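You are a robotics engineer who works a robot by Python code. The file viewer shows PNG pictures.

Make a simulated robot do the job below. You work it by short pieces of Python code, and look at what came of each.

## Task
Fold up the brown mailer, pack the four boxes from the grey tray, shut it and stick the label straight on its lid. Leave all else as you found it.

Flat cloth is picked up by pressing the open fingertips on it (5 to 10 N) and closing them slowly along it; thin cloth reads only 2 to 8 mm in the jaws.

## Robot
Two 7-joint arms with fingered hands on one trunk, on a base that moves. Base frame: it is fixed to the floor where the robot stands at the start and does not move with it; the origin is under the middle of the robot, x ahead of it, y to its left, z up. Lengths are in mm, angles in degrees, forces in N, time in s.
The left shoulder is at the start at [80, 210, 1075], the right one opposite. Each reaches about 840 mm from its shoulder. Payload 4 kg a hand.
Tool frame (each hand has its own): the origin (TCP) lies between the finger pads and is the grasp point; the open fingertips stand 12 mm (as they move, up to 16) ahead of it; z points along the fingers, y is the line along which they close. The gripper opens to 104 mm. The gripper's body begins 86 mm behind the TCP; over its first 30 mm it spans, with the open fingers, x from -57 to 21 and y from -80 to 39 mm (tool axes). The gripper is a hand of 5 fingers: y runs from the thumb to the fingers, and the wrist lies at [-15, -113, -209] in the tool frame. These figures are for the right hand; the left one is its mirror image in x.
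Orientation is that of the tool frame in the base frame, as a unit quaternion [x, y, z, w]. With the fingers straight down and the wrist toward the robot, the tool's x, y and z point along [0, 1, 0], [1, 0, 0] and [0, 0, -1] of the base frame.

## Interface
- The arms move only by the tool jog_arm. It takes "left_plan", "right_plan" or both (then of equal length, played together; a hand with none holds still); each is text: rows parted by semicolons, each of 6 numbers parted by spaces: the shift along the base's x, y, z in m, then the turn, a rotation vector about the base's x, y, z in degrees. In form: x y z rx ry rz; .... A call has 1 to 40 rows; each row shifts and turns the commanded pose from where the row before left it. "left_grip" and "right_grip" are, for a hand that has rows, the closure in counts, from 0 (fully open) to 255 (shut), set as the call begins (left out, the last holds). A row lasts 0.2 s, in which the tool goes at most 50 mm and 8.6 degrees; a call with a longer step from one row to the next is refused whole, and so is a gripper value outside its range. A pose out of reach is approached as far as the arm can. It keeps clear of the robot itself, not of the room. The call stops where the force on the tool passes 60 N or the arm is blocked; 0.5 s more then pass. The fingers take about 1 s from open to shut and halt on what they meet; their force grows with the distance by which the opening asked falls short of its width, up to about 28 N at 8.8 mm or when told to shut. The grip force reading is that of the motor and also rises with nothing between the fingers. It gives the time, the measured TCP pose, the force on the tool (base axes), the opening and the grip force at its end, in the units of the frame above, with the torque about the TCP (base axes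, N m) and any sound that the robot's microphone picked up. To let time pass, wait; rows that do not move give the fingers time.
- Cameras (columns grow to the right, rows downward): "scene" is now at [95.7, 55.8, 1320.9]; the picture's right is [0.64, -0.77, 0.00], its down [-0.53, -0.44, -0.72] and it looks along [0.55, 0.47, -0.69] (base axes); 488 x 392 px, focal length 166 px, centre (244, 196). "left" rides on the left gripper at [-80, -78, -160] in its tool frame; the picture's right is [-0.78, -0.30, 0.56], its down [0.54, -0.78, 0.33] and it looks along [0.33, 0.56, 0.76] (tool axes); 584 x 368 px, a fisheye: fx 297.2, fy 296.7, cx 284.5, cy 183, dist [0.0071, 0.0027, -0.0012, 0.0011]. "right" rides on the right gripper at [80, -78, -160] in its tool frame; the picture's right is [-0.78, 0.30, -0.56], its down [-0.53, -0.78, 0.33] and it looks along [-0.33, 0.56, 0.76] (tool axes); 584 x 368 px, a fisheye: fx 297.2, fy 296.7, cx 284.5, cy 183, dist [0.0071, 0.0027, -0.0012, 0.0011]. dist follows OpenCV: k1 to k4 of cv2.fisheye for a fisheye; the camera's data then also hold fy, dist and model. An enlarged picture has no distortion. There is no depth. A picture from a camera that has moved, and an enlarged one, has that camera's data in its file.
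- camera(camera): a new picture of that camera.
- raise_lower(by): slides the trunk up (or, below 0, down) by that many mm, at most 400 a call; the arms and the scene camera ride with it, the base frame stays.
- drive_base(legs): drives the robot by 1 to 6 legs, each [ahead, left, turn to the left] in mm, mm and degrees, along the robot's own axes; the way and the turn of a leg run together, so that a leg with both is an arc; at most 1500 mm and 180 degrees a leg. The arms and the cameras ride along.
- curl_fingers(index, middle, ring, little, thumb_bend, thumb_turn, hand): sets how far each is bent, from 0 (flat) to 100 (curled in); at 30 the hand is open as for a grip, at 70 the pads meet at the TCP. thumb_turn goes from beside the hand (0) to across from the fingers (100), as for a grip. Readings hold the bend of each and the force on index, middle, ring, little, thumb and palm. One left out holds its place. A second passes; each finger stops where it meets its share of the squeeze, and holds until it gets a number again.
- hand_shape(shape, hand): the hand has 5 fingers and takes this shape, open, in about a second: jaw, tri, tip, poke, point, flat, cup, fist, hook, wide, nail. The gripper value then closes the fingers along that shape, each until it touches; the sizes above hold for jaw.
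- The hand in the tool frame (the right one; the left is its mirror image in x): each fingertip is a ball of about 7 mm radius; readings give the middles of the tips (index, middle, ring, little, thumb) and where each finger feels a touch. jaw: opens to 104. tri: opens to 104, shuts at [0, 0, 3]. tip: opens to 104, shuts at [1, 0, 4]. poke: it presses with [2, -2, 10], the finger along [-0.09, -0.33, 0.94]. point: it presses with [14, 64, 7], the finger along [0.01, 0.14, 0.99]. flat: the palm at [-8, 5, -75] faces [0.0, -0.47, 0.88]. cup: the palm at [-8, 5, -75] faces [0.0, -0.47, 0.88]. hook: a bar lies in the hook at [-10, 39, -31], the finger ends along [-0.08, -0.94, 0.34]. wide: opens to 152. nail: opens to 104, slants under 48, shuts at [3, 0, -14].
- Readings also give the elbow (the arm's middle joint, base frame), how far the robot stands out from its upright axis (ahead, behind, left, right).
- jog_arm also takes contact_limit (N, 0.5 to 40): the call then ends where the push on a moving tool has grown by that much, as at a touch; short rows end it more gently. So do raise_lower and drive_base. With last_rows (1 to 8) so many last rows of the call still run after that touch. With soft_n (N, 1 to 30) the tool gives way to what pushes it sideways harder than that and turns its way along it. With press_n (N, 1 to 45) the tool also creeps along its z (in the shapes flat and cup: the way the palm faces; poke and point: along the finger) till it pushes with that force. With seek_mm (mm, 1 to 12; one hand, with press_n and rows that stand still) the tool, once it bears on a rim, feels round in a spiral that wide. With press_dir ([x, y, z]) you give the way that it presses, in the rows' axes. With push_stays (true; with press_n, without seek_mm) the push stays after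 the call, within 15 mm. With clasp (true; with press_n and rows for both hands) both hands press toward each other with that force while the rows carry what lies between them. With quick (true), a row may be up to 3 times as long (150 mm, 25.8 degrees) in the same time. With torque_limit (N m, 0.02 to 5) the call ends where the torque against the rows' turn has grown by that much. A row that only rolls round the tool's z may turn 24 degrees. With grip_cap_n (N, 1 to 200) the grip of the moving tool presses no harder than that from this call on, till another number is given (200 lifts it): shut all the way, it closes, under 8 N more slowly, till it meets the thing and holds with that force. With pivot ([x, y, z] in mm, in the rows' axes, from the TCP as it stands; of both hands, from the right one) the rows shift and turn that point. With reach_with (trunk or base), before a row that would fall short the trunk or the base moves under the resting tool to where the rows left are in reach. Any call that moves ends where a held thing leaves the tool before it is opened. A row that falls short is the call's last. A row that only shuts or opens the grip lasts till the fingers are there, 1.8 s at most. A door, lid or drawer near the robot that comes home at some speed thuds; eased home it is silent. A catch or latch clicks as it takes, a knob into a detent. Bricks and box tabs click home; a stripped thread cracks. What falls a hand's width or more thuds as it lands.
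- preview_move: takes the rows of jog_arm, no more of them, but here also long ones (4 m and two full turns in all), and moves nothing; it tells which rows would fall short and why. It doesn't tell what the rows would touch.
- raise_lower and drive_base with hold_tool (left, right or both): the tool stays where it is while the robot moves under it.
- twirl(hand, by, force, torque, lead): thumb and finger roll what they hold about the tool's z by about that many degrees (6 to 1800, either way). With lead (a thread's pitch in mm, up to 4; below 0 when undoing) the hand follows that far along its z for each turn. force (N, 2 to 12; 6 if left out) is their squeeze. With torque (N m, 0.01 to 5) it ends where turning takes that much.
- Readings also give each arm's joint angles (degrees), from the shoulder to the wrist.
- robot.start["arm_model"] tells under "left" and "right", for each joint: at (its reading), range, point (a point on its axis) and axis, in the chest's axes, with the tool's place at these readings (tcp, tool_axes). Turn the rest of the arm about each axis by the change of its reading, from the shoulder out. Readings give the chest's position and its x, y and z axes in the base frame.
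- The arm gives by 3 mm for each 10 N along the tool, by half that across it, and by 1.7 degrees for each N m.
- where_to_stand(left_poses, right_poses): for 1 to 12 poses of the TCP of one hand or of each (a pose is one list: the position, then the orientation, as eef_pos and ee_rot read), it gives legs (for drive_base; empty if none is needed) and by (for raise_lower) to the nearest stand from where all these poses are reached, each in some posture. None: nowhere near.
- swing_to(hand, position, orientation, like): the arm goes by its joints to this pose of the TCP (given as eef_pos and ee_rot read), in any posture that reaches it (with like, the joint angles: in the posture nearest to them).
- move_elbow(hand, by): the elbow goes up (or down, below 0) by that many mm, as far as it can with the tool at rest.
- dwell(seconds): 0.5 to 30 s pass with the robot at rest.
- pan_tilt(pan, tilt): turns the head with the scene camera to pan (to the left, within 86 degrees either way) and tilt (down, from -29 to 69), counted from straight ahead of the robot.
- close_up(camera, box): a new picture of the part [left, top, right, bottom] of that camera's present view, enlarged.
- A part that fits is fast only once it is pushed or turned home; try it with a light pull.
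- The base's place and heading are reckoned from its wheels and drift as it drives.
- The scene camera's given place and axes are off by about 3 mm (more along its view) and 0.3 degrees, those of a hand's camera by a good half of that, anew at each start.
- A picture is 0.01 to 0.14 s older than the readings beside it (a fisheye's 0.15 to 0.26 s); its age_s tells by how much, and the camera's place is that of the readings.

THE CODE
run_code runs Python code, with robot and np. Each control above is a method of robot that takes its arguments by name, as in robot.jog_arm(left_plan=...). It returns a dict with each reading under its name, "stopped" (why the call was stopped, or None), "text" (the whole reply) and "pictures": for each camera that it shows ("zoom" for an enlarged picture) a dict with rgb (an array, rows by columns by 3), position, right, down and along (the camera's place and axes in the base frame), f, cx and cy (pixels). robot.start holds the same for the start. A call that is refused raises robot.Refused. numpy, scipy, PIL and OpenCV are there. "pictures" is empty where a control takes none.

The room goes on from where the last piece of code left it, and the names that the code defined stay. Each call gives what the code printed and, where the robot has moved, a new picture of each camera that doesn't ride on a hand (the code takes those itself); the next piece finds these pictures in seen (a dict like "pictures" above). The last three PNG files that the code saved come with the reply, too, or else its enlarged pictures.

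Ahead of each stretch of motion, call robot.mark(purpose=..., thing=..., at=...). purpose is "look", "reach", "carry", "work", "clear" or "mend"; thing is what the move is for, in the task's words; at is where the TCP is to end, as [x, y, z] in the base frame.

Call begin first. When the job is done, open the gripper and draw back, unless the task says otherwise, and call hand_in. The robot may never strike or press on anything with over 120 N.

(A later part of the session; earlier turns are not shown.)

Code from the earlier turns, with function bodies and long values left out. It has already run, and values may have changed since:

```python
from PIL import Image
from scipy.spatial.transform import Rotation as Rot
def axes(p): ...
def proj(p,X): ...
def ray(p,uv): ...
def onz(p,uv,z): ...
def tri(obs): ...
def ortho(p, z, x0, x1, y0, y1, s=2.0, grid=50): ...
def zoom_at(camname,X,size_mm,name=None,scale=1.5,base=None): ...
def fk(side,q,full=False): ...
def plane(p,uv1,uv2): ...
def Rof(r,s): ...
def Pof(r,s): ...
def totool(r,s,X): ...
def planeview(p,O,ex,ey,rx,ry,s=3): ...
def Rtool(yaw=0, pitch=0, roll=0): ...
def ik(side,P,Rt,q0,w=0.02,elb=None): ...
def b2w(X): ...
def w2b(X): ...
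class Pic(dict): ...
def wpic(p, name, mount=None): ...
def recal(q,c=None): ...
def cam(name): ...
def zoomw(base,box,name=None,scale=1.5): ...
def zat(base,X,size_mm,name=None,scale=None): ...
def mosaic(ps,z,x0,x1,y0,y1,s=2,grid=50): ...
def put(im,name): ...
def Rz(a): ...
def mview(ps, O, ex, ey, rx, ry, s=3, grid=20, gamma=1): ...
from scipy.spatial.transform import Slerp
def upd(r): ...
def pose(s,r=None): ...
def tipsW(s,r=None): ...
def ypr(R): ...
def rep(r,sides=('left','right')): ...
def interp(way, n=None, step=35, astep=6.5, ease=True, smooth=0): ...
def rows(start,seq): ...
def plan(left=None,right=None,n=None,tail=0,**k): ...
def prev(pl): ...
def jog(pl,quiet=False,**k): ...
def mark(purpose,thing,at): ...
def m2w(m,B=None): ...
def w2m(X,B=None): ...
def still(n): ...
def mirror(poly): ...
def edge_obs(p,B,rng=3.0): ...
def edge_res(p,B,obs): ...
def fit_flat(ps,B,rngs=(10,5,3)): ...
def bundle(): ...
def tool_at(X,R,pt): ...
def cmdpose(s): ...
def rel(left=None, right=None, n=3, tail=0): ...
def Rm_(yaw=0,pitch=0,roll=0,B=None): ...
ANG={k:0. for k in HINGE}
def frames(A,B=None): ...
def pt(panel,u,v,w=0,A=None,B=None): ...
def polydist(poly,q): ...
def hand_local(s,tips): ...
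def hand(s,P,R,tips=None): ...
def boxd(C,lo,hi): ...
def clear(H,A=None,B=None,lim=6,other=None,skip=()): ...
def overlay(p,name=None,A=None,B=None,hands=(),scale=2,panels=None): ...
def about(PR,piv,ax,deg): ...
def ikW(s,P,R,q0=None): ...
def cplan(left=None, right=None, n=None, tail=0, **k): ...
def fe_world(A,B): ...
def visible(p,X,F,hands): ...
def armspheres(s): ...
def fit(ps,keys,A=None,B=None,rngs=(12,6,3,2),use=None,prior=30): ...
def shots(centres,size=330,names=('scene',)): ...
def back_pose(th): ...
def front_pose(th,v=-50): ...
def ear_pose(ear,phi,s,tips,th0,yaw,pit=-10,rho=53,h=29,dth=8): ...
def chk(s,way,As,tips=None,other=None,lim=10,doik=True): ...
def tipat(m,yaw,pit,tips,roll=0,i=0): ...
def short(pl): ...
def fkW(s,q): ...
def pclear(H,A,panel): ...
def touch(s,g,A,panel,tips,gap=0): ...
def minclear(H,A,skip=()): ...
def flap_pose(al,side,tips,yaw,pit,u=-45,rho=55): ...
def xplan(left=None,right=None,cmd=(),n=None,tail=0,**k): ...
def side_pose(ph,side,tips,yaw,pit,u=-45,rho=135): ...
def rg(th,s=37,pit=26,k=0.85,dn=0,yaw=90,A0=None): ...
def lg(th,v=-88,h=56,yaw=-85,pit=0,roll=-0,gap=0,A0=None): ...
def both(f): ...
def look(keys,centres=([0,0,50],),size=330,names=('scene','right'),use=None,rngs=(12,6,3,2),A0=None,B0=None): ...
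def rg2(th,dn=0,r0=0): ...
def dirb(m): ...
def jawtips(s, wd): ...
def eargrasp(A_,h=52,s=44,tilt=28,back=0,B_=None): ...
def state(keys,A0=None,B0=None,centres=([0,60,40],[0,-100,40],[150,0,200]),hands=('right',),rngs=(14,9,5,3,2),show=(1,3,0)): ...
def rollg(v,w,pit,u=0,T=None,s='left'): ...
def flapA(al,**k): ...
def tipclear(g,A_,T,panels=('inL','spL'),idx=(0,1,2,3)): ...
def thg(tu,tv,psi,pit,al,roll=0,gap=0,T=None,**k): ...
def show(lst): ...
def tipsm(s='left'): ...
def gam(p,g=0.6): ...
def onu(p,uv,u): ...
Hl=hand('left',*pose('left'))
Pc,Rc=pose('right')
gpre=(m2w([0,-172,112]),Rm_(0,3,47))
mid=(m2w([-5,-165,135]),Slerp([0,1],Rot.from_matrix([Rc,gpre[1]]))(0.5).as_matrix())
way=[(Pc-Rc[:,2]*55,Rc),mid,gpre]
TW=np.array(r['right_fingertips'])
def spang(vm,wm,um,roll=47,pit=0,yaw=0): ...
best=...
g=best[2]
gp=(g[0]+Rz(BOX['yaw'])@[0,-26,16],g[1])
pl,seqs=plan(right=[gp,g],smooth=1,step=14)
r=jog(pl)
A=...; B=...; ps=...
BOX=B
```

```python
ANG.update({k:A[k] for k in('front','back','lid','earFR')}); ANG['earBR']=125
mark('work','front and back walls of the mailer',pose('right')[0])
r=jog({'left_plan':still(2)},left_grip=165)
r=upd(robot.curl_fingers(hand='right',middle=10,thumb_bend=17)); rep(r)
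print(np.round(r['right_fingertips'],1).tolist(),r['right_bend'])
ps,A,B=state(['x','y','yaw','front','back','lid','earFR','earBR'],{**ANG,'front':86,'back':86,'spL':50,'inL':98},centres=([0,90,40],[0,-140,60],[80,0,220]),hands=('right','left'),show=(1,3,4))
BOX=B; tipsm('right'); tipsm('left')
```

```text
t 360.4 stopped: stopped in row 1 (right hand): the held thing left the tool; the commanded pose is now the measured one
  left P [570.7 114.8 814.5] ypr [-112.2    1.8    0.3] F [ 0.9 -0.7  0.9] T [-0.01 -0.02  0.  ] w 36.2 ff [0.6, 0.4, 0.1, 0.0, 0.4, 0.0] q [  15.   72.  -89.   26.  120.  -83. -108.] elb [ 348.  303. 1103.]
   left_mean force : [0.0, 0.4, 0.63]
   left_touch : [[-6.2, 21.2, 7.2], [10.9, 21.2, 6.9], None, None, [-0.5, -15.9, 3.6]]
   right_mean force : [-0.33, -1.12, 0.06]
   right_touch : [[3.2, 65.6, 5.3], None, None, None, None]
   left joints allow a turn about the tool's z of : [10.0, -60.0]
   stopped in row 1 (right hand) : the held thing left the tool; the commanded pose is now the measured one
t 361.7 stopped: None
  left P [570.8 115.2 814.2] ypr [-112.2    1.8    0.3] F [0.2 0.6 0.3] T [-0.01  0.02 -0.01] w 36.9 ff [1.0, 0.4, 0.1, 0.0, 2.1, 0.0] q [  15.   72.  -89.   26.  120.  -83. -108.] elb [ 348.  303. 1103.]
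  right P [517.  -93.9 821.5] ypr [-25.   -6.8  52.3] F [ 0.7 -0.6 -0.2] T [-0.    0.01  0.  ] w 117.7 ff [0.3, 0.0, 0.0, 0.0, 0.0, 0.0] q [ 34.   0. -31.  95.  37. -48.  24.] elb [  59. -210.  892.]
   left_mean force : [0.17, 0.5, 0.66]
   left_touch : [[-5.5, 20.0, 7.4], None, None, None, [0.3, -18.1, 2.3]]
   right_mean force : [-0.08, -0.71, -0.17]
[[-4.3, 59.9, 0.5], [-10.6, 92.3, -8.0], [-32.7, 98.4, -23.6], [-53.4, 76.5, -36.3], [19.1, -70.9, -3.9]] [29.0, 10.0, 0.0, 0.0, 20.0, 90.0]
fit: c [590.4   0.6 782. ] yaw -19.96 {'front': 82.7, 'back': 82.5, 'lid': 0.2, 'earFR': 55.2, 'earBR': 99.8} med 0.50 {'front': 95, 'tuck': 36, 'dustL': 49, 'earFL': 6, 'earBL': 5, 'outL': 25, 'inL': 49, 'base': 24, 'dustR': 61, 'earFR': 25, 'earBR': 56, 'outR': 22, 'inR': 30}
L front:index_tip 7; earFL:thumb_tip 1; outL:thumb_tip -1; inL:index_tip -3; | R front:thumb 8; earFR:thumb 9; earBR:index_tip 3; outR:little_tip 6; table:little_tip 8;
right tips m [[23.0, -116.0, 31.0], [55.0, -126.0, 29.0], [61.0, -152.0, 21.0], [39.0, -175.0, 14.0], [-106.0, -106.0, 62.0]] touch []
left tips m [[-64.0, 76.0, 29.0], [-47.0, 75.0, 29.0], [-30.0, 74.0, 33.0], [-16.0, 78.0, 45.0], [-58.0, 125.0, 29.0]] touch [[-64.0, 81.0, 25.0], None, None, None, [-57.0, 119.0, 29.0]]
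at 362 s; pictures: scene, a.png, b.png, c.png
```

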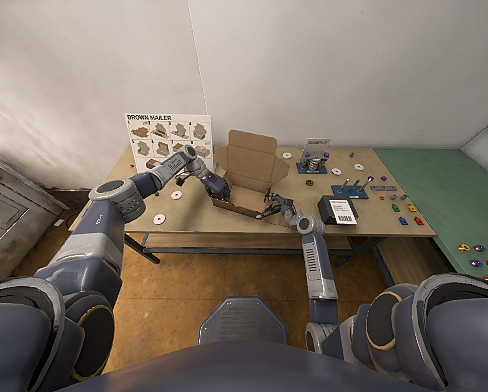

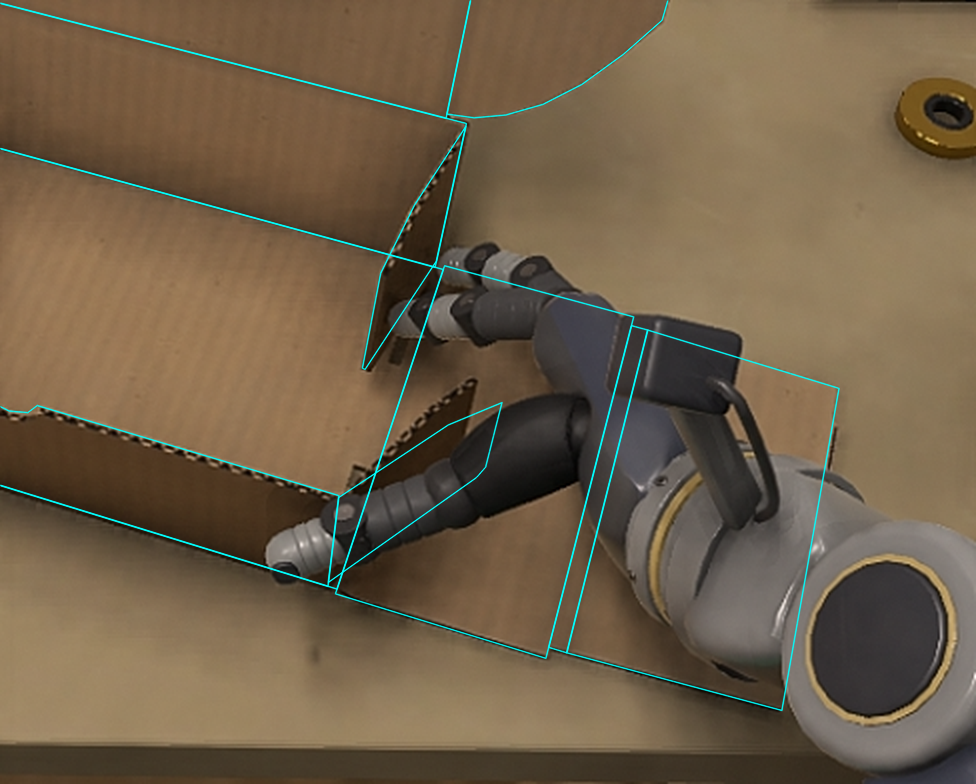

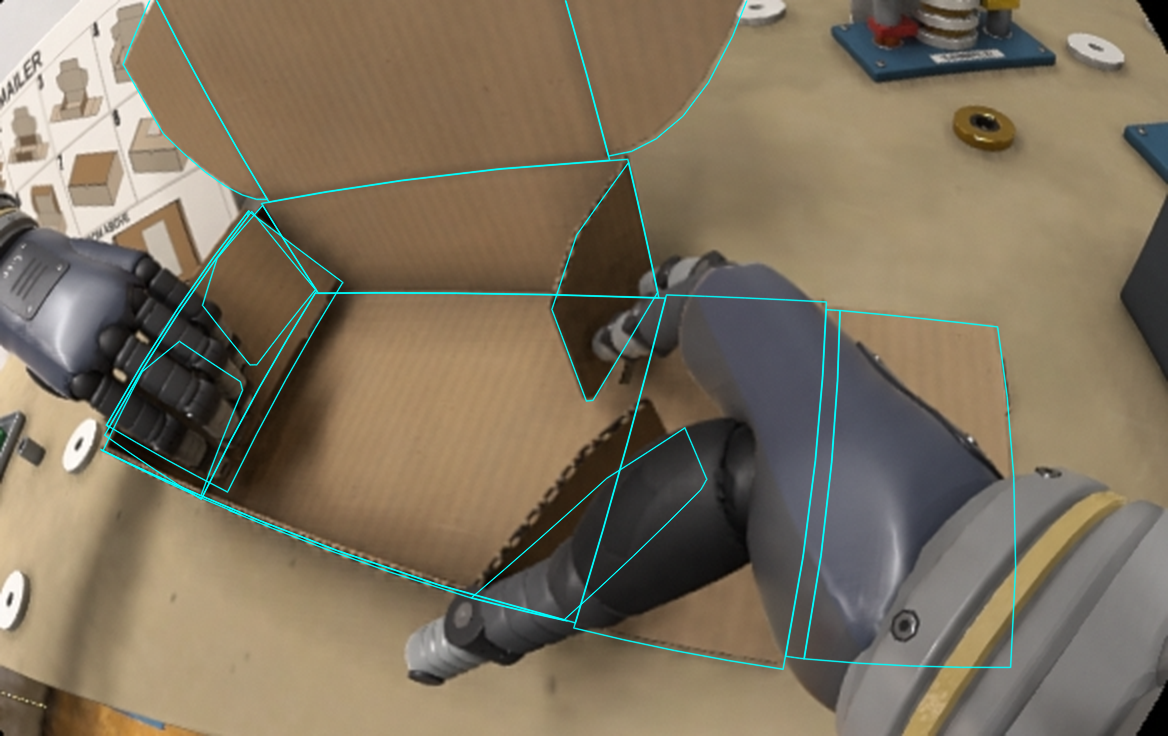

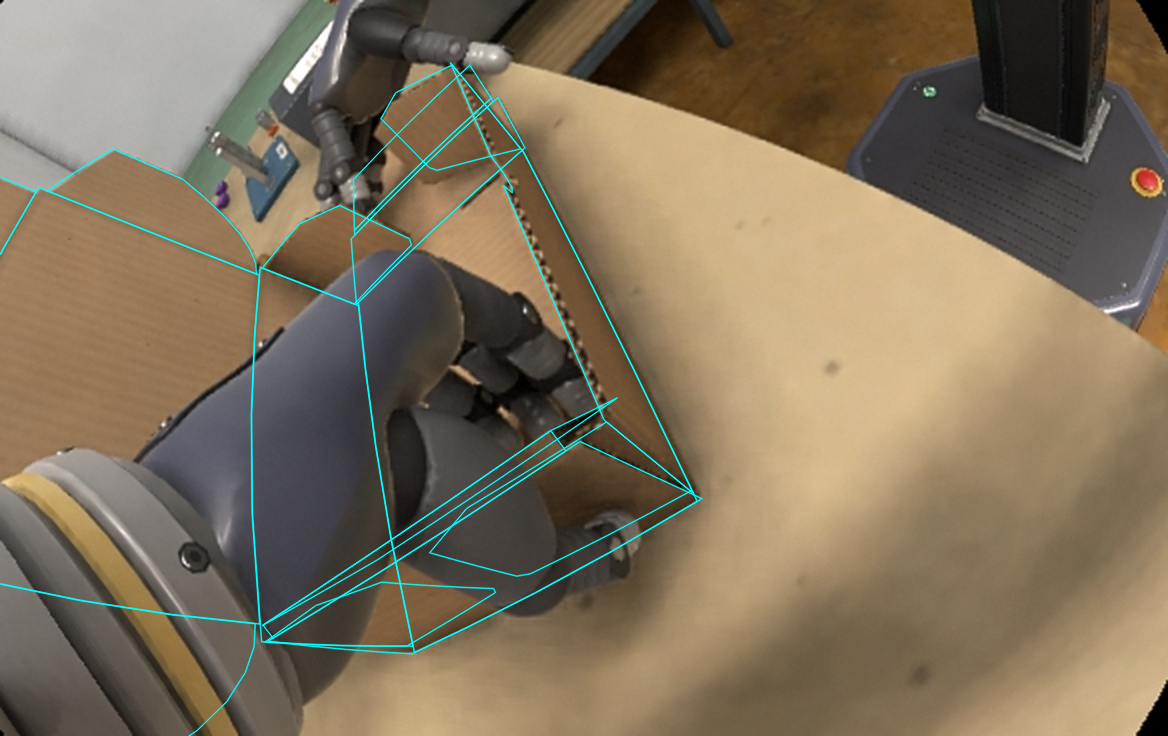

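```python
P,R=pose('right'); Rb=Rz(BOX['yaw'])
g=(P+Rb@[2,-42,22],R)
mark('mend','front and back walls of the mailer',g[0])
pl,seqs=plan(right=[g],n=4); r=jog(pl)
r=upd(robot.curl_fingers(hand='right',index=100,middle=0,ring=0,little=0,thumb_bend=0,thumb_turn=100))
r=jog({'left_plan':still(7)},left_grip=234,grip_cap_n=14)
TW=np.array(r['right_fingertips']); print(np.round(TW,1).tolist(),r['right_bend'])
ps,A,B=state(['x','y','yaw','front','back','lid','earFR','earBR'],{**ANG,'earBR':80,'earFR':62,'spL':35,'inL':120},B0={'c':np.array([580,-5,782.]),'yaw':-24},centres=([0,90,40],[0,-140,60],[80,0,220]),hands=('right','left'),show=(1,3),rngs=(18,12,8,5,3,2))
BOX=B; tipsm('right'); tipsm('left')
```

```text
t 363.0 stopped: None
  right P [ 503.9 -134.2  845.2] ypr [-25.   -6.8  52.3] F [0.2 0.5 0. ] T [ 0.02 -0.01 -0.01] w 120.4 ff [0.0, 0.1, 0.0, 0.0, 0.1, 0.0] q [ 38.  -0. -26. 100.  41. -57.  19.] elb [  56. -202.  896.]
   left_touch : [[-6.2, 19.3, 7.2], [10.8, 18.1, 5.6], None, None, [-0.9, -16.0, 2.5]]
   right joints allow a turn about the tool's z of : [150.0, -180.0]
t 366.9 stopped: None
  left P [571.  112.4 815.6] ypr [-112.2    1.8    0.3] F [ 0.5 -0.3  0.2] T [ 0.05 -0.02 -0.01] w 22.9 ff [6.1, 2.2, 1.0, 0.0, 10.2, 0.0] q [  15.   72.  -90.   27.  120.  -82. -107.] elb [ 349.  304. 1101.]
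   left_mean force : [-0.04, 0.09, 0.08]
   left_touch : [[-6.3, 13.6, 4.5], [9.9, 12.9, 5.5], [27.2, 12.0, 0.9], None, [-0.8, -10.3, 2.3]]
   right_mean force : [0.03, 0.04, 0.07]
   left joints allow a turn about the tool's z of : [10.0, -60.0]
[[3.9, -16.4, -40.3], [-10.9, 106.0, -19.9], [-32.7, 98.4, -23.6], [-53.4, 76.5, -36.3], [3.2, -78.3, -6.7]] [91.0, 0.0, 0.0, 0.0, 2.0, 94.0]
fit: c [587.1  -7.9 782. ] yaw -19.89 {'front': 83.6, 'back': 82.9, 'lid': -0.1, 'earFR': 58.1, 'earBR': 75.2} med 0.56 {'front': 94, 'tuck': 38, 'dustL': 51, 'earFL': 7, 'earBL': 4, 'outL': 27, 'inL': 43, 'base': 35, 'dustR': 56, 'earFR': 56, 'earBR': 58, 'outR': 22, 'inR': 27}
L front:index_tip 8; earFL:thumb_tip 1; outL:thumb_tip -2; inL:index_tip -6; | R 
right tips m [[-49.0, -176.0, 92.0], [71.0, -169.0, 59.0], [62.0, -185.0, 45.0], [40.0, -208.0, 38.0], [-113.0, -151.0, 76.0]] touch []
left tips m [[-63.0, 88.0, 30.0], [-46.0, 89.0, 31.0], [-29.0, 90.0, 36.0], [-14.0, 90.0, 46.0], [-57.0, 124.0, 31.0]] touch [[-63.0, 94.0, 30.0], [-47.0, 94.0, 29.0], [-29.0, 95.0, 33.0], None, [-56.0, 118.0, 31.0]]
at 367 s; pictures: scene, a.png, b.png
```

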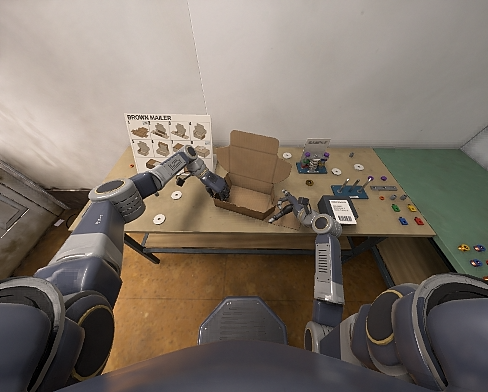

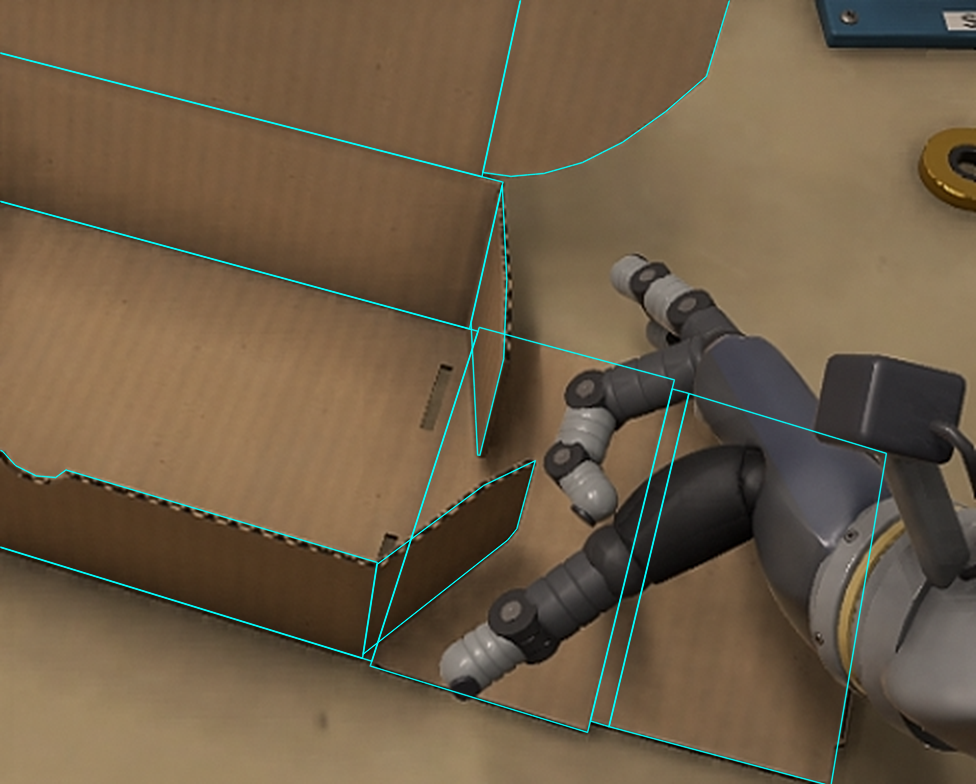

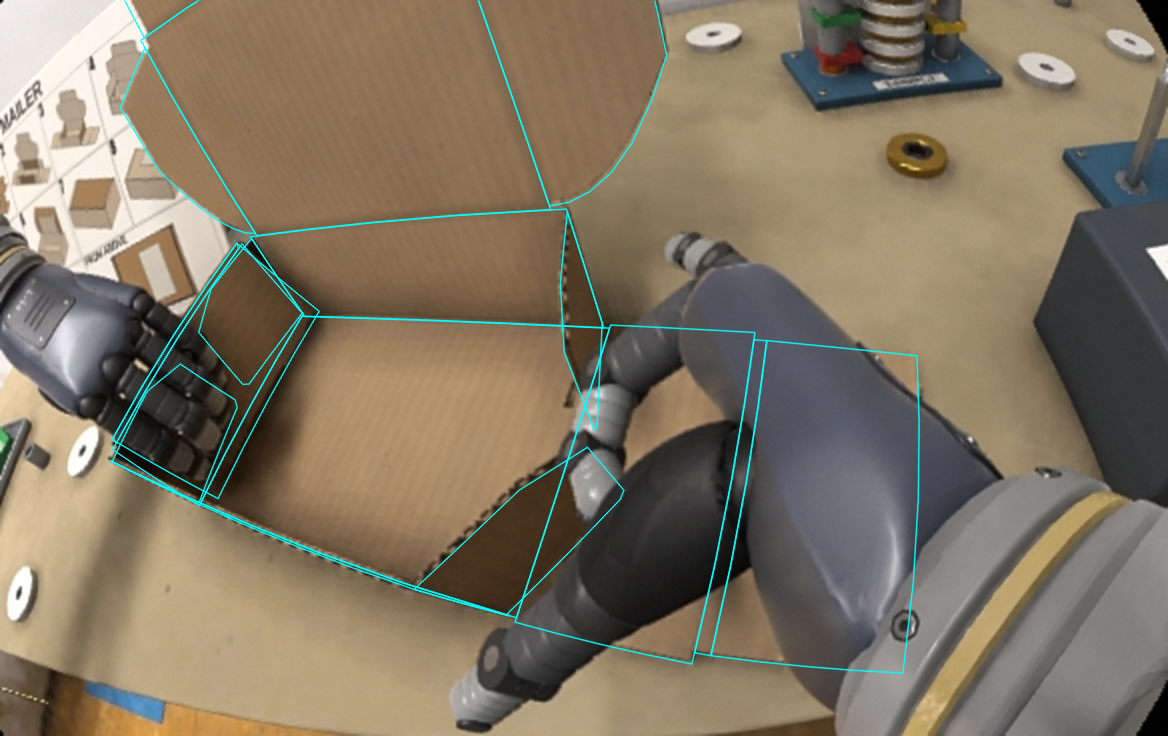

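```python
ANG.update({k:A[k] for k in('front','back','lid','earFR','earBR')})
g=spang(-116.5,36,92,roll=52,pit=-8); print(np.round([w2m(g[0]+g[1]@t) for t in TW]).tolist(),clear(hand('right',*g,TW),lim=12))
gp=(g[0]+Rz(BOX['yaw'])@[1,-22,10],g[1])
pl,seqs=plan(right=[gp,g],smooth=1,step=12)
mark('reach','front and back walls of the mailer',g[0])
r=jog(pl)
ps,A,B=state(['x','y','yaw','front','back','lid','earFR','earBR'],{**ANG,'earBR':80,'earFR':68},centres=([0,90,40],[0,-140,60],[80,0,220]),hands=('right','left'),show=(1,3))
BOX=B; tipsm('right')
```

```text
[[-26.0, -137.0, 71.0], [92.0, -117.0, 36.0], [85.0, -134.0, 22.0], [65.0, -159.0, 15.0], [-92.0, -118.0, 55.0]] front:thumb 2; back:middle 0; earFR:thumb 2; earBR:index -1; outR:little_tip 8; table:little_tip 9;
t 368.8 stopped: None
  right P [ 537.9 -103.1  821.9] ypr [-20.   -8.   51.9] F [ 0.3 -0.6  0. ] T [0.03 0.01 0.01] w 75.4 ff [0.2, 0.0, 0.0, 0.1, 0.0, 0.0] q [ 33.   9. -29.  88.  45. -53.  18.] elb [  97. -232.  895.]
   left_touch : [[-6.7, 13.3, 4.9], [9.6, 12.6, 3.7], [27.0, 10.7, 0.8], None, [-1.6, -10.3, 2.6]]
   right joints allow a turn about the tool's z of : [180.0, -130.0]
fit: c [587.8  -6.8 782. ] yaw -19.01 {'front': 83.9, 'back': 82.8, 'lid': -0.2, 'earFR': 62.8, 'earBR': 90.0} med 0.55 {'front': 96, 'tuck': 36, 'dustL': 47, 'earFL': 5, 'earBL': 3, 'outL': 24, 'inL': 35, 'base': 24, 'dustR': 58, 'earFR': 39, 'earBR': 49, 'outR': 18, 'inR': 21}
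L front:index_tip 8; earFL:thumb_tip 0; outL:thumb_tip -2; inL:index_tip -7; | R front:thumb_tip 4; back:middle 2; earFR:thumb_tip 4; earBR:middle 2; outR:little_tip 6; table:little_tip 8;
right tips m [[-13.0, -149.0, 81.0], [92.0, -120.0, 34.0], [84.0, -137.0, 20.0], [64.0, -161.0, 13.0], [-93.0, -120.0, 53.0]] touch []
at 369 s; pictures: scene, a.png, b.png
```

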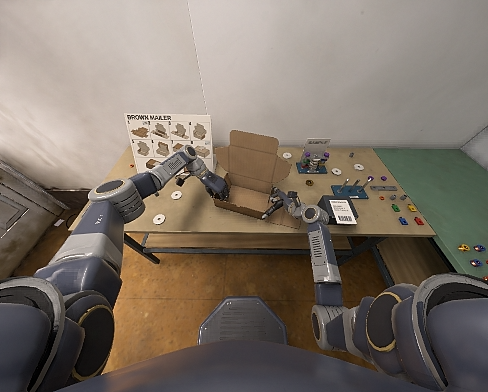

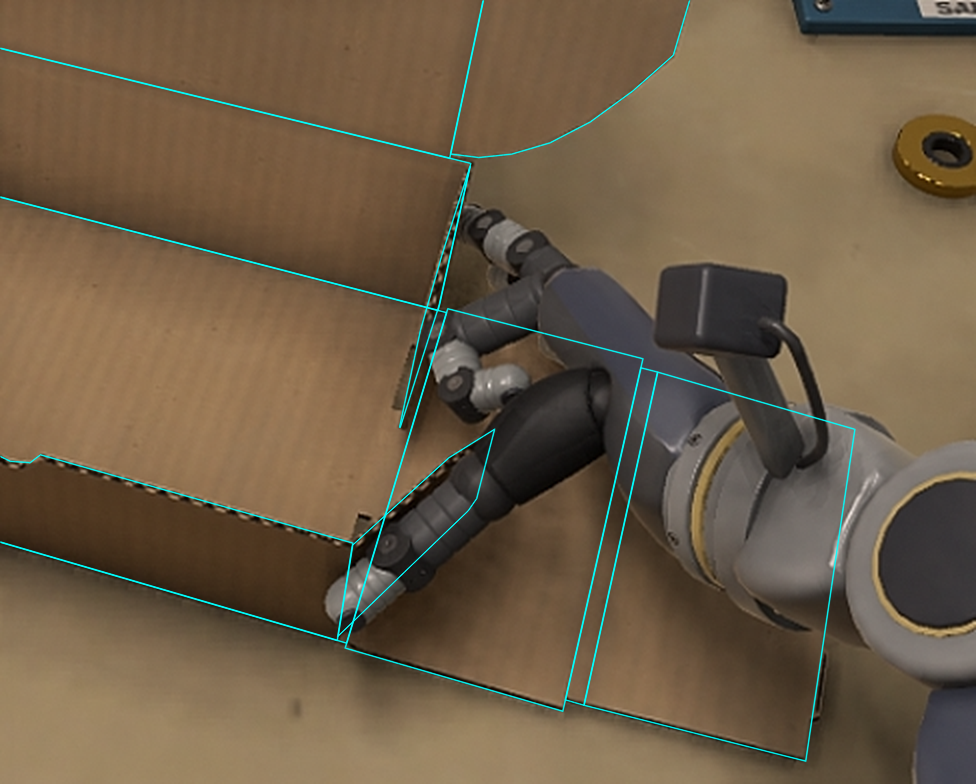

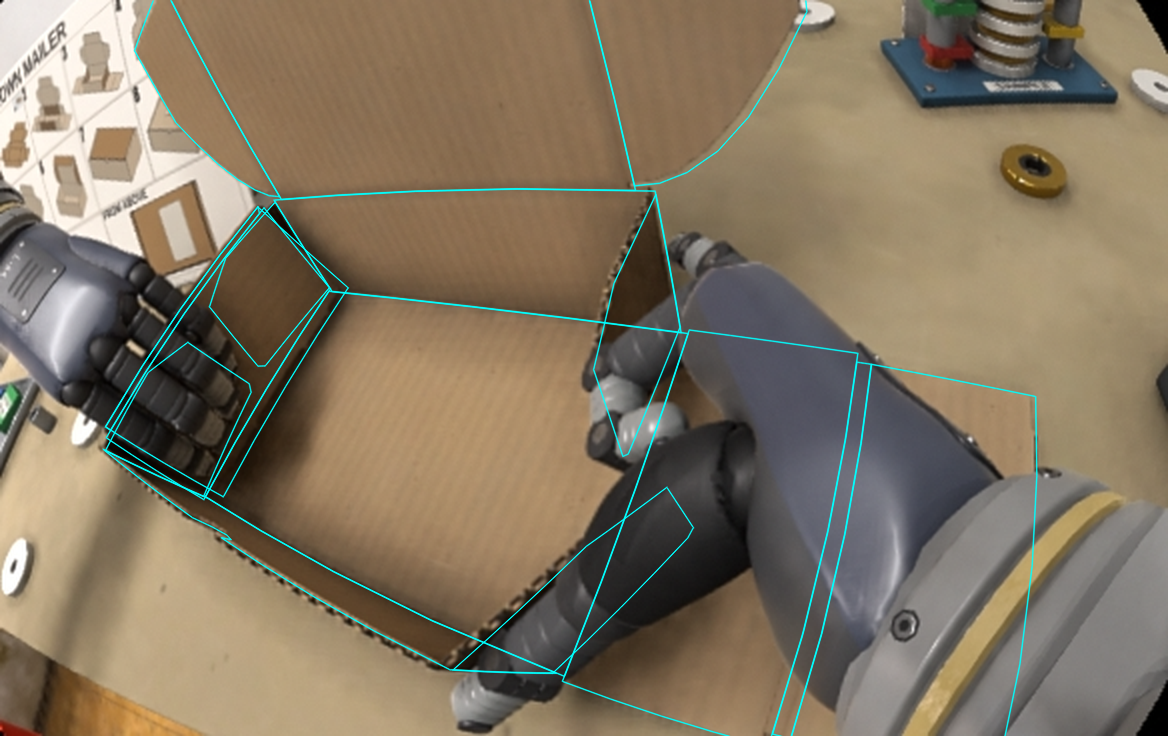

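```python
ANG.update({k:A[k] for k in('front','back','lid','earFR','earBR')})
Pc,Rc=cmdpose('right'); g=(Pc+Rz(BOX['yaw'])@[1,6,3],Rc)
pl,seqs=cplan(right=[g],n=2,ease=False); mark('work','front and back walls of the mailer',g[0]); r=jog(pl); tipsm('right')
r=upd(robot.curl_fingers(hand='right',index=100,middle=10,ring=0,little=0,thumb_bend=8,thumb_turn=100)); rep(r)
print(np.round(r['right_fingertips'],1).tolist(),r['right_bend'])
ps,A,B=state(['x','y','yaw','front','back','lid','earFR','earBR'],{**ANG,'earBR':95,'earFR':68},centres=([0,90,40],[0,-140,60],[80,0,220]),hands=('right','left'),show=(1,3))
BOX=B; tipsm('right')
```

```text
t 369.7 stopped: None
  right P [540.  -98.2 825.2] ypr [-20.   -8.   51.9] F [ 0.4 -2.1  0.4] T [-0.    0.04 -0.12] w 72.8 ff [0.0, 1.6, 0.1, 0.0, 0.2, 0.0] q [ 32.   9. -30.  88.  44. -53.  20.] elb [  97. -235.  901.]
   left_touch : [[-5.9, 13.9, 4.3], [9.5, 12.6, 3.5], [26.9, 10.4, 1.4], None, [-1.4, -10.1, 2.1]]
   right_touch : [None, [-8.5, 101.6, -18.4], None, None, None]
   right joints allow a turn about the tool's z of : [180.0, -130.0]
right tips m [[-14.0, -144.0, 84.0], [94.0, -115.0, 37.0], [85.0, -131.0, 23.0], [64.0, -156.0, 17.0], [-89.0, -119.0, 48.0]] touch [None, [88.0, -112.0, 39.0], None, None, None]
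t 371.0 stopped: None
  left P [570.7 115.1 816.1] ypr [-112.1    1.6    0.4] F [0.1 5.3 1.7] T [ 0.03 -0.06 -0.05] w 22.3 ff [4.4, 1.1, 2.1, 0.0, 12.6, 0.1] q [  15.   72.  -90.   27.  120.  -83. -107.] elb [ 350.  304. 1104.]
  right P [ 541.2 -100.8  825.1] ypr [-19.5  -6.8  51.9] F [-0.3 -5.8  0. ] T [-0.09 -0.32 -0.16] w 74.5 ff [1.2, 5.0, 0.1, 0.1, 2.6, 0.0] q [ 32.   9. -29.  89.  44. -52.  20.] elb [  97. -231.  901.]
   left_mean force : [-1.72, 3.97, 1.71]
   left_touch : [[-6.6, 13.1, 4.9], [10.5, 10.4, 4.5], [27.7, 8.7, 2.6], None, [-1.2, -11.2, 2.5]]
   right_mean force : [1.96, -4.16, -0.17]
   right_touch : [[4.2, 26.4, -37.7], [-7.7, 97.8, -12.5], None, None, [9.8, -67.9, -14.0]]
[[5.9, -5.7, -58.1], [-9.8, 101.7, -15.0], [-32.7, 98.4, -23.6], [-53.4, 76.5, -36.3], [6.2, -80.0, -7.9]] [100.0, 3.0, 0.0, 0.0, 3.0, 96.0]
fit: c [592.2  -4.1 782. ] yaw -17.83 {'front': 84.1, 'back': 83.1, 'lid': -0.9, 'earFR': 68.6, 'earBR': 89.1} med 0.61 {'front': 95, 'tuck': 35, 'dustL': 49, 'earFL': 6, 'earBL': 4, 'outL': 21, 'inL': 35, 'base': 25, 'dustR': 61, 'earFR': 35, 'earBR': 37, 'outR': 22, 'inR': 23}
L front:index 7; earFL:thumb_tip -1; outL:thumb_tip -4; inL:index_tip -7; | R front:thumb 5; back:middle_tip -3; earFR:index 2; earBR:middle_tip -3; outR:little_tip 10;
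right tips m [[-19.0, -150.0, 84.0], [84.0, -119.0, 37.0], [81.0, -140.0, 25.0], [60.0, -164.0, 18.0], [-98.0, -115.0, 59.0]] touch [[11.0, -133.0, 68.0], [79.0, -116.0, 38.0], None, None, [-85.0, -117.0, 64.0]]
at 371 s; pictures: scene, a.png, b.png
```

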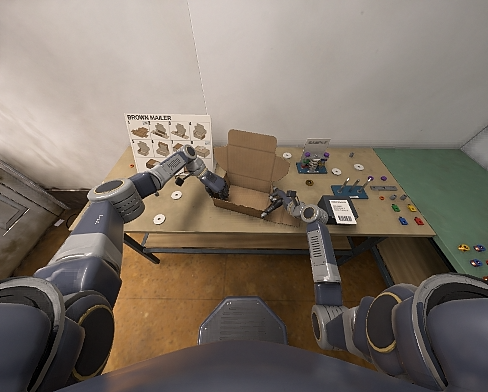

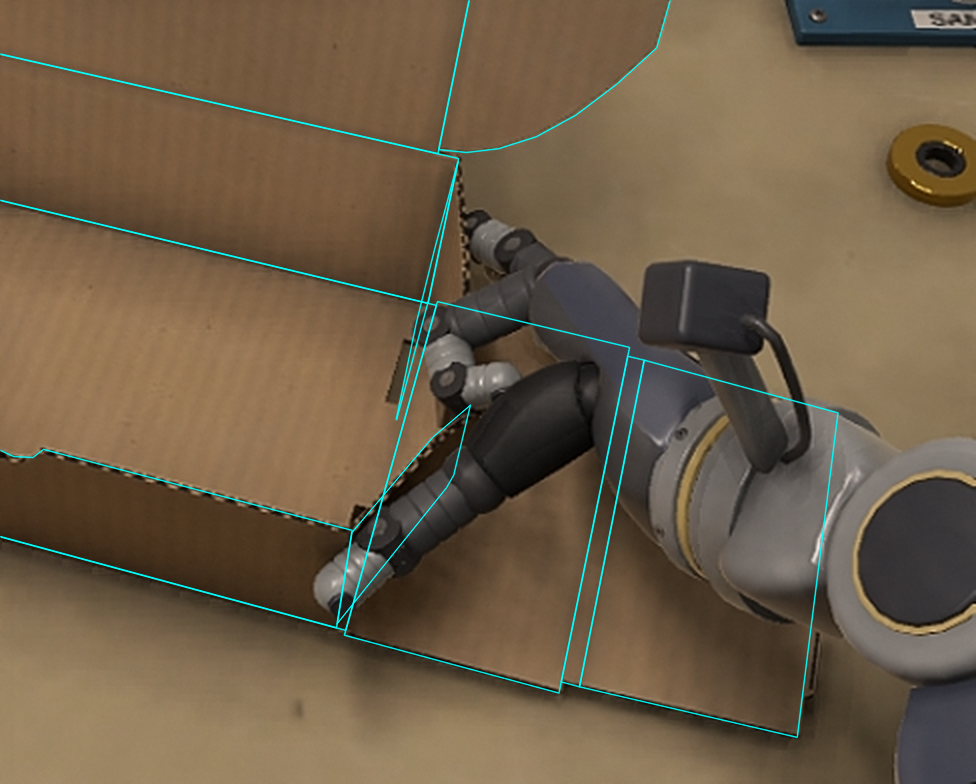

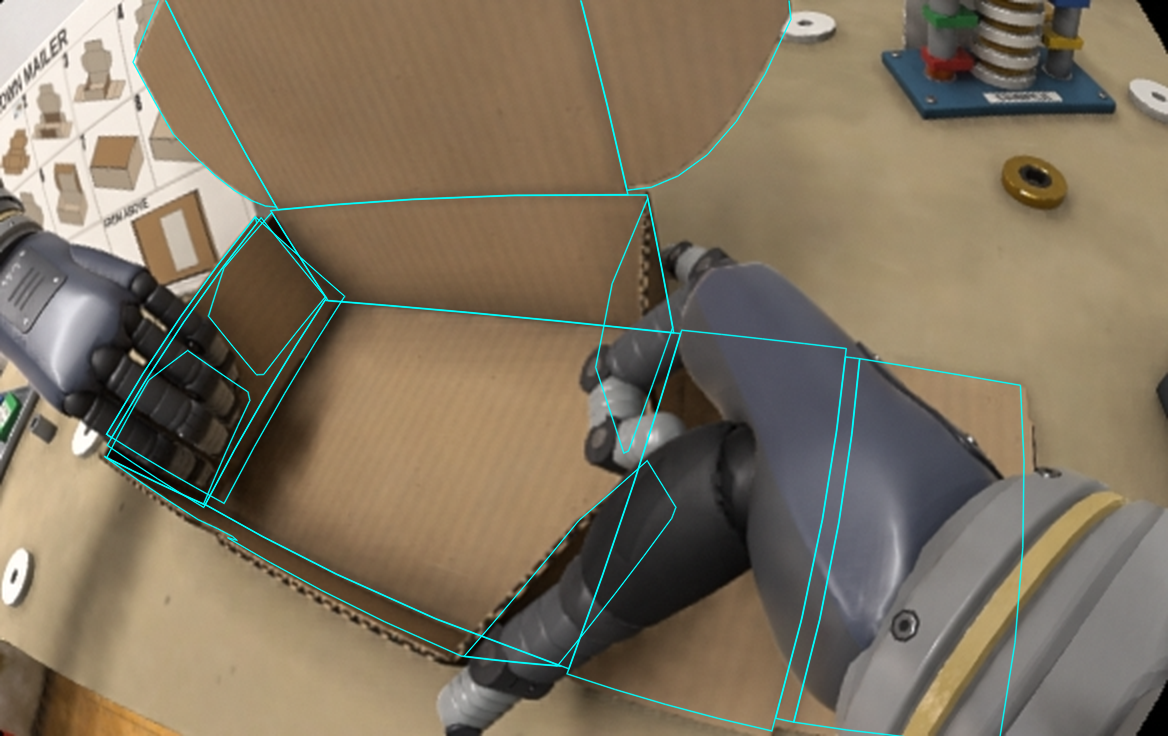

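```python
ANG.update({k:A[k] for k in('front','back','lid','earFR')}); ANG['earBR']=74
Pc,Rc=cmdpose('left'); g=(Pc+Rz(BOX['yaw'])@[0,-4,0],Rc)
pl,seqs=cplan(left=[g],n=1,tail=3,ease=False)
r=jog(pl,left_grip=180); rep(r,['right'])
ps,A,B=state(['x','y','yaw','front','back','lid','earFR','earBR'],{**ANG,'front':86,'back':86,'spL':45,'inL':110},centres=([0,90,40],[0,-140,60],[80,0,220]),hands=('right','left'),show=(1,3))
BOX=B; tipsm('right')
```

```text
t 372.6 stopped: None
  left P [569.2 111.9 817. ] ypr [-112.2    1.7    0.3] F [-0.8  3.4  0.3] T [ 0.   -0.01  0.05] w 32.7 ff [0.8, 0.5, 0.2, 0.0, 4.0, 0.0] q [  15.   72.  -89.   28.  119.  -82. -107.] elb [ 349.  310. 1102.]
   left_mean force : [-1.33, 2.68, 1.27]
   left_touch : [[-7.3, 16.8, 6.4], [10.7, 15.5, 5.9], None, None, [-0.6, -18.1, 3.0]]
   right_mean force : [1.66, -3.39, 0.14]
   right_touch : [None, [-9.3, 94.9, -10.4], None, None, [8.1, -66.2, -11.1]]
   left joints allow a turn about the tool's z of : [10.0, -60.0]
t 372.6 stopped: None
  right P [540.4 -99.4 826.7] ypr [-20.1  -7.4  52. ] F [ 0.8 -3.   0.8] T [-0.04 -0.14 -0.31] w 73.3 ff [0.0, 3.6, 0.1, 0.0, 0.9, 0.0] q [ 32.   9. -29.  89.  44. -52.  20.] elb [  97. -231.  901.]
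   left_mean force : [-1.33, 2.68, 1.27]
   left_touch : [[-7.3, 16.8, 6.4], [10.7, 15.5, 5.9], None, None, [-0.6, -18.1, 3.0]]
   right_mean force : [1.66, -3.39, 0.14]
   right_touch : [None, [-9.3, 94.9, -10.4], None, None, [8.1, -66.2, -11.1]]
   left joints allow a turn about the tool's z of : [10.0, -60.0]
fit: c [590.5  -2.1 782. ] yaw -18.41 {'front': 86.9, 'back': 85.8, 'lid': -0.1, 'earFR': 66.9, 'earBR': 74.7} med 0.44 {'front': 95, 'tuck': 34, 'dustL': 43, 'earFL': 2, 'earBL': 1, 'outL': 26, 'inL': 41, 'base': 22, 'dustR': 46, 'earFR': 39, 'earBR': 31, 'outR': 19, 'inR': 19}
L front:index 6; earFL:thumb_tip 2; outL:thumb_tip -1; inL:index_tip 3; | R front:thumb 4; back:middle_tip -3; earFR:thumb 4; earBR:middle_tip -3; outR:little_tip 11;
right tips m [[-16.0, -150.0, 85.0], [84.0, -117.0, 36.0], [83.0, -140.0, 26.0], [62.0, -164.0, 19.0], [-92.0, -116.0, 58.0]] touch [None, [78.0, -115.0, 36.0], None, None, [-81.0, -117.0, 63.0]]
at 373 s; pictures: scene, a.png, b.png
```

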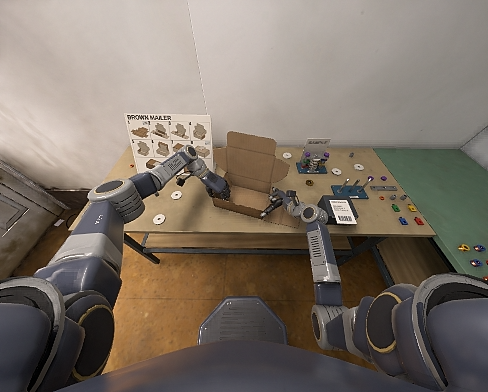

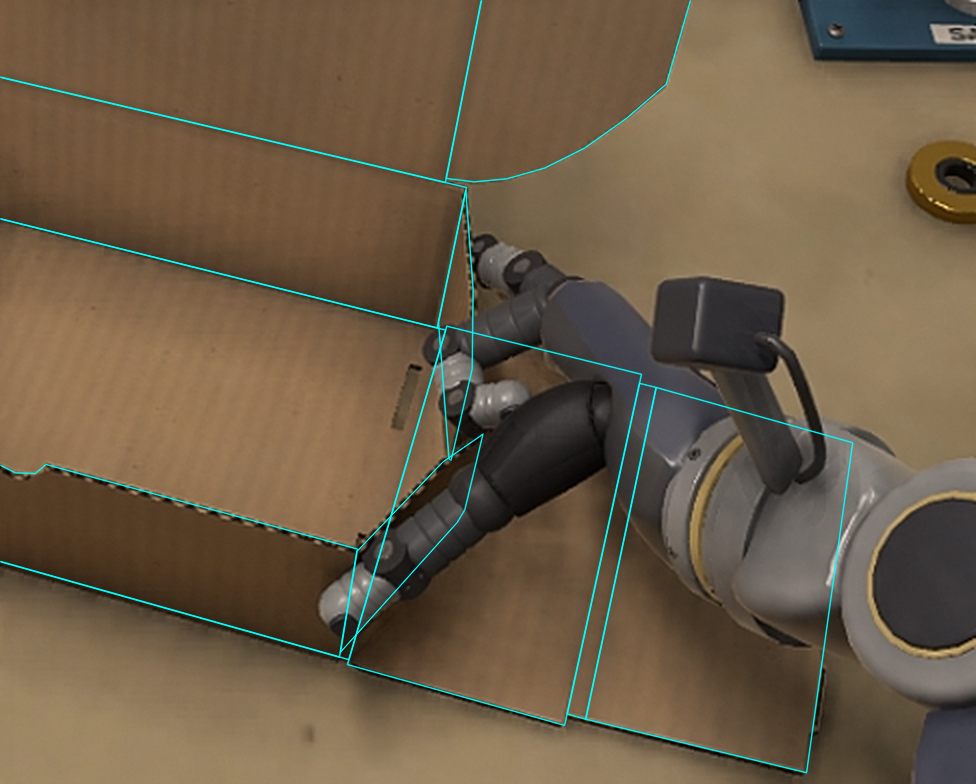

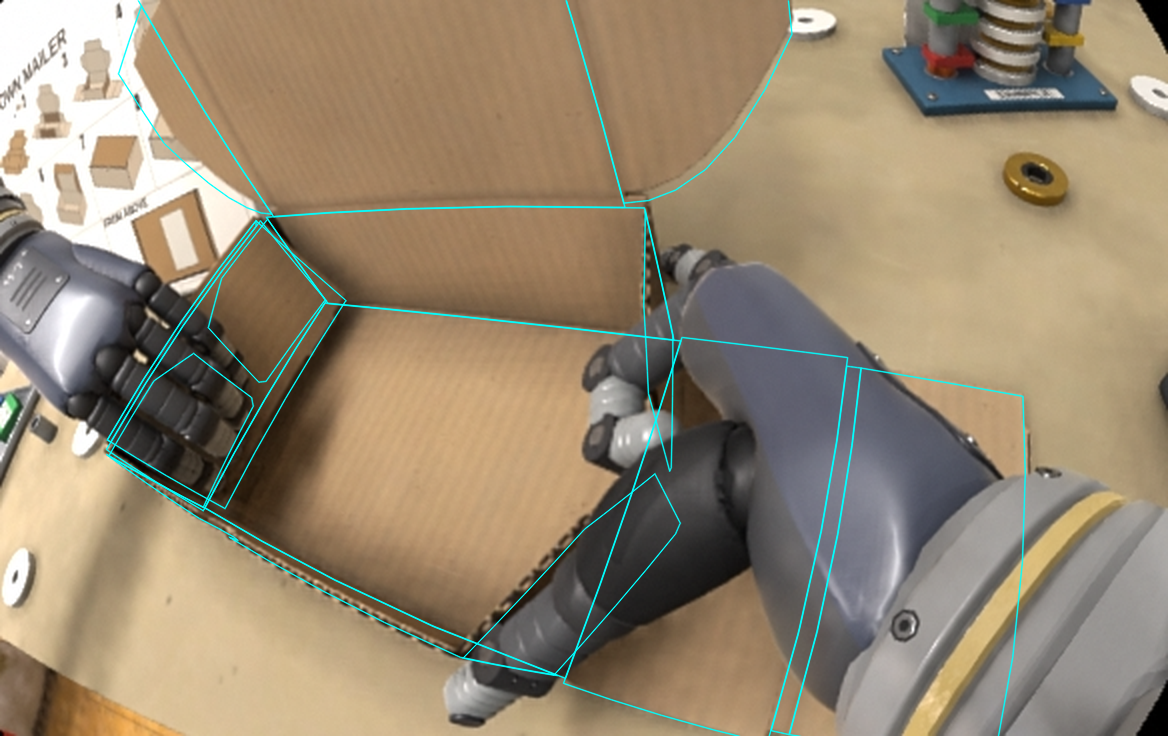

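```python
ANG.update({k:A[k] for k in('front','back','lid','earFR','earBR')})
r=upd(robot.curl_fingers(hand='right',index=100,middle=15,ring=0,little=0,thumb_bend=11,thumb_turn=100)); rep(r)
ps,A,B=state(['x','y','yaw','front','back','lid','earFR','earBR'],{**ANG,'front':89,'back':88,'spL':55,'inL':100},centres=([0,90,40],[0,-140,60],[80,0,220]),hands=('right','left'),show=(3,))
BOX=B; tipsm('right'); tipsm('left')
```

```text
t 373.9 stopped: None
  left P [569.6 112.4 815.5] ypr [-112.1    1.6    0.4] F [-0.   6.2  0. ] T [ 0.   -0.01  0.04] w 31.6 ff [0.9, 0.2, 0.3, 0.1, 7.2, 0.1] q [  15.   72.  -90.   28.  119.  -82. -107.] elb [ 349.  310. 1102.]
  right P [ 540.6 -100.1  827.1] ypr [-20.   -7.3  52. ] F [ 1.  -5.6  0.2] T [-0.05 -0.21 -0.15] w 73.2 ff [0.1, 3.6, 0.1, 0.0, 1.6, 0.0] q [ 32.   9. -29.  89.  44. -52.  20.] elb [  97. -230.  900.]
   left_mean force : [-2.58, 4.4, -0.06]
   left_touch : [[-7.2, 16.1, 6.1], None, None, None, [-1.6, -16.3, 3.2]]
   right_mean force : [2.4, -3.56, 1.07]
   right_touch : [None, [-10.6, 91.8, -9.2], None, None, [7.4, -66.2, -11.0]]
fit: c [590.4  -2.3 782. ] yaw -18.47 {'front': 87.3, 'back': 91.5, 'lid': -0.9, 'earFR': 66.5, 'earBR': 75.3} med 0.47 {'front': 95, 'tuck': 37, 'dustL': 53, 'earFL': 2, 'outL': 22, 'inL': 39, 'base': 23, 'dustR': 62, 'earFR': 40, 'earBR': 34, 'outR': 19, 'inR': 22}
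L front:index 5; earFL:thumb_tip -1; outL:thumb_tip -3; inL:index_tip 1; | R front:thumb 4; back:middle_tip -2; earFR:thumb 4; earBR:middle_tip -2; outR:little_tip 12;
right tips m [[-15.0, -150.0, 86.0], [81.0, -117.0, 34.0], [84.0, -140.0, 26.0], [63.0, -164.0, 19.0], [-92.0, -117.0, 58.0]] touch [None, [76.0, -115.0, 35.0], None, None, [-81.0, -117.0, 63.0]]
left tips m [[-64.0, 81.0, 30.0], [-45.0, 81.0, 31.0], [-30.0, 81.0, 34.0], [-16.0, 79.0, 46.0], [-56.0, 123.0, 31.0]] touch [[-64.0, 86.0, 28.0], None, None, None, [-57.0, 118.0, 30.0]]
at 374 s; pictures: scene, a.png
```

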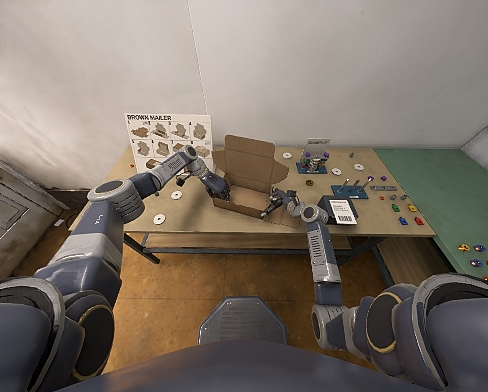

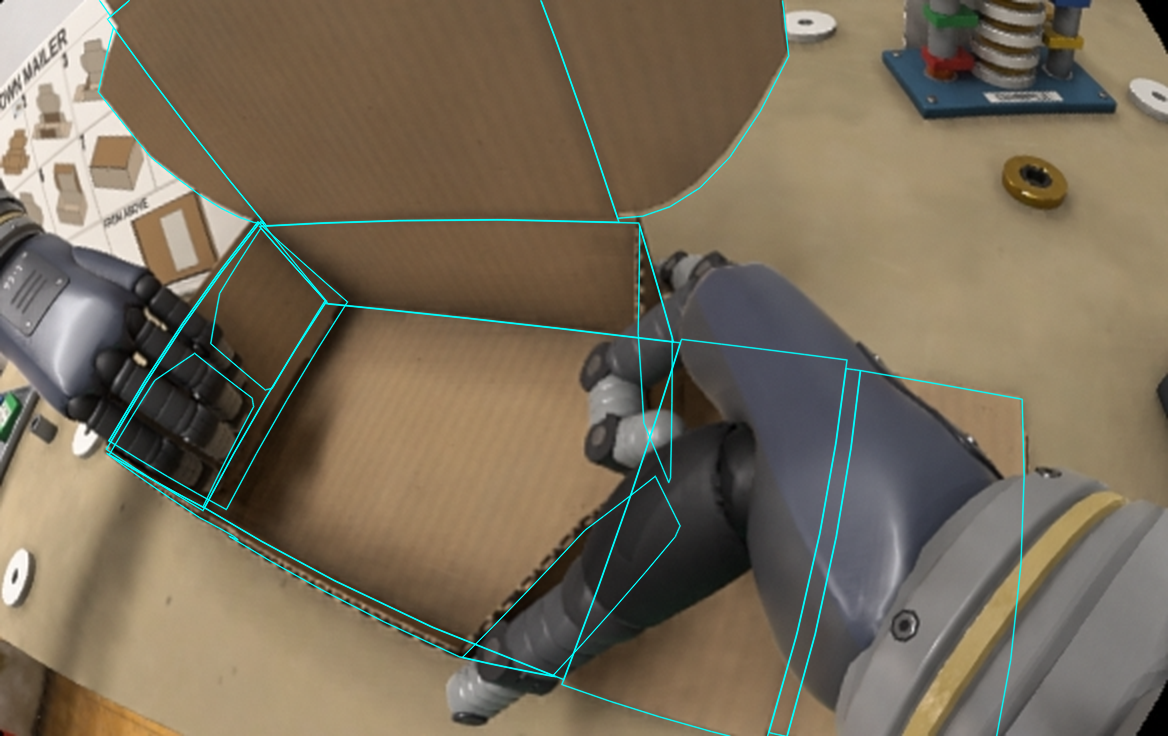

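```python
ANG.update({k:A[k] for k in('front','back','lid','earFR','earBR')})
Pc,Rc=cmdpose('left'); g=(Pc+Rz(BOX['yaw'])@[0,9,-1],Rc)
pl,seqs=cplan(left=[g],n=1,tail=5,ease=False)
mark('work','left side wall of the mailer',g[0])
r=jog(pl,left_grip=240,grip_cap_n=16); rep(r,['right'])
print([ (k,v) for k,v in r.items() if 'sound' in k or 'hear' in k])
ps,A,B=state(['x','y','yaw','front','back','lid','earFR','earBR'],{**ANG,'front':89,'back':91,'spL':70,'inL':105},centres=([0,90,40],[0,-140,60],[80,0,220]),hands=('right','left'),show=(0,3))
BOX=B; tipsm('right'); tipsm('left')
zz=zat(cam('left'),m2w([-75,113,66]),50); put(np.array(Image.fromarray(gam(zz)).resize((900,900),Image.LANCZOS)),'c.png')
```

```text
t 375.6 stopped: None
  left P [573.9 120.5 814.6] ypr [-112.     1.5    0.3] F [0.3 6.  0.8] T [ 0.02 -0.07  0.  ] w 21.0 ff [4.3, 1.6, 0.4, 0.0, 12.9, 0.0] q [  15.   72.  -89.   25.  119.  -83. -108.] elb [ 351.  302. 1104.]
   left_mean force : [-1.61, 4.75, 0.0]
   left_touch : [[-5.9, 11.9, 3.9], [11.1, 9.6, 4.4], [27.2, 8.5, 1.6], None, [-2.1, -7.7, 1.7]]
   right_mean force : [1.81, -4.79, 1.45]
   right_touch : [None, [-10.5, 87.3, -9.6], None, None, [4.2, -69.8, -3.8]]
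   left joints allow a turn about the tool's z of : [10.0, -60.0]
t 375.6 stopped: None
  right P [ 540.8 -101.3  825.7] ypr [-19.6  -7.4  51.8] F [-1.3 -5.9  0.2] T [-0.02 -0.13  0.08] w 72.8 ff [0.1, 4.0, 0.1, 0.0, 4.4, 0.0] q [ 32.   9. -29.  88.  44. -53.  20.] elb [  99. -236.  898.]
   left_mean force : [-1.61, 4.75, 0.0]
   left_touch : [[-5.9, 11.9, 3.9], [11.1, 9.6, 4.4], [27.2, 8.5, 1.6], None, [-2.1, -7.7, 1.7]]
   right_mean force : [1.81, -4.79, 1.45]
   right_touch : [None, [-10.5, 87.3, -9.6], None, None, [4.2, -69.8, -3.8]]
   left joints allow a turn about the tool's z of : [10.0, -60.0]
[]
fit: c [587.8  -0.7 782. ] yaw -19.74 {'front': 87.6, 'back': 91.8, 'lid': -1.3, 'earFR': 67.3, 'earBR': 75.1} med 0.47 {'front': 96, 'tuck': 37, 'dustL': 53, 'earFL': 4, 'outL': 25, 'inL': 24, 'base': 34, 'dustR': 61, 'earFR': 41, 'earBR': 35, 'outR': 18, 'inR': 17}
L front:index 8; earFL:thumb_tip -1; outL:thumb_tip -4; inL:index_tip 4; | R front:thumb_tip 0; back:middle -1; earFR:thumb_tip 0; earBR:middle -1; outR:little_tip 11;
right tips m [[-8.0, -152.0, 84.0], [84.0, -115.0, 32.0], [90.0, -139.0, 25.0], [70.0, -164.0, 18.0], [-84.0, -122.0, 55.0]] touch [None, [78.0, -115.0, 34.0], None, None, [-79.0, -118.0, 55.0]]
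left tips m [[-60.0, 95.0, 30.0], [-44.0, 94.0, 30.0], [-28.0, 93.0, 33.0], [-13.0, 91.0, 45.0], [-55.0, 122.0, 30.0]] touch [[-60.0, 98.0, 29.0], [-43.0, 99.0, 29.0], [-27.0, 100.0, 31.0], None, [-56.0, 117.0, 31.0]]
at 376 s; pictures: scene, a.png, b.png, c.png
```

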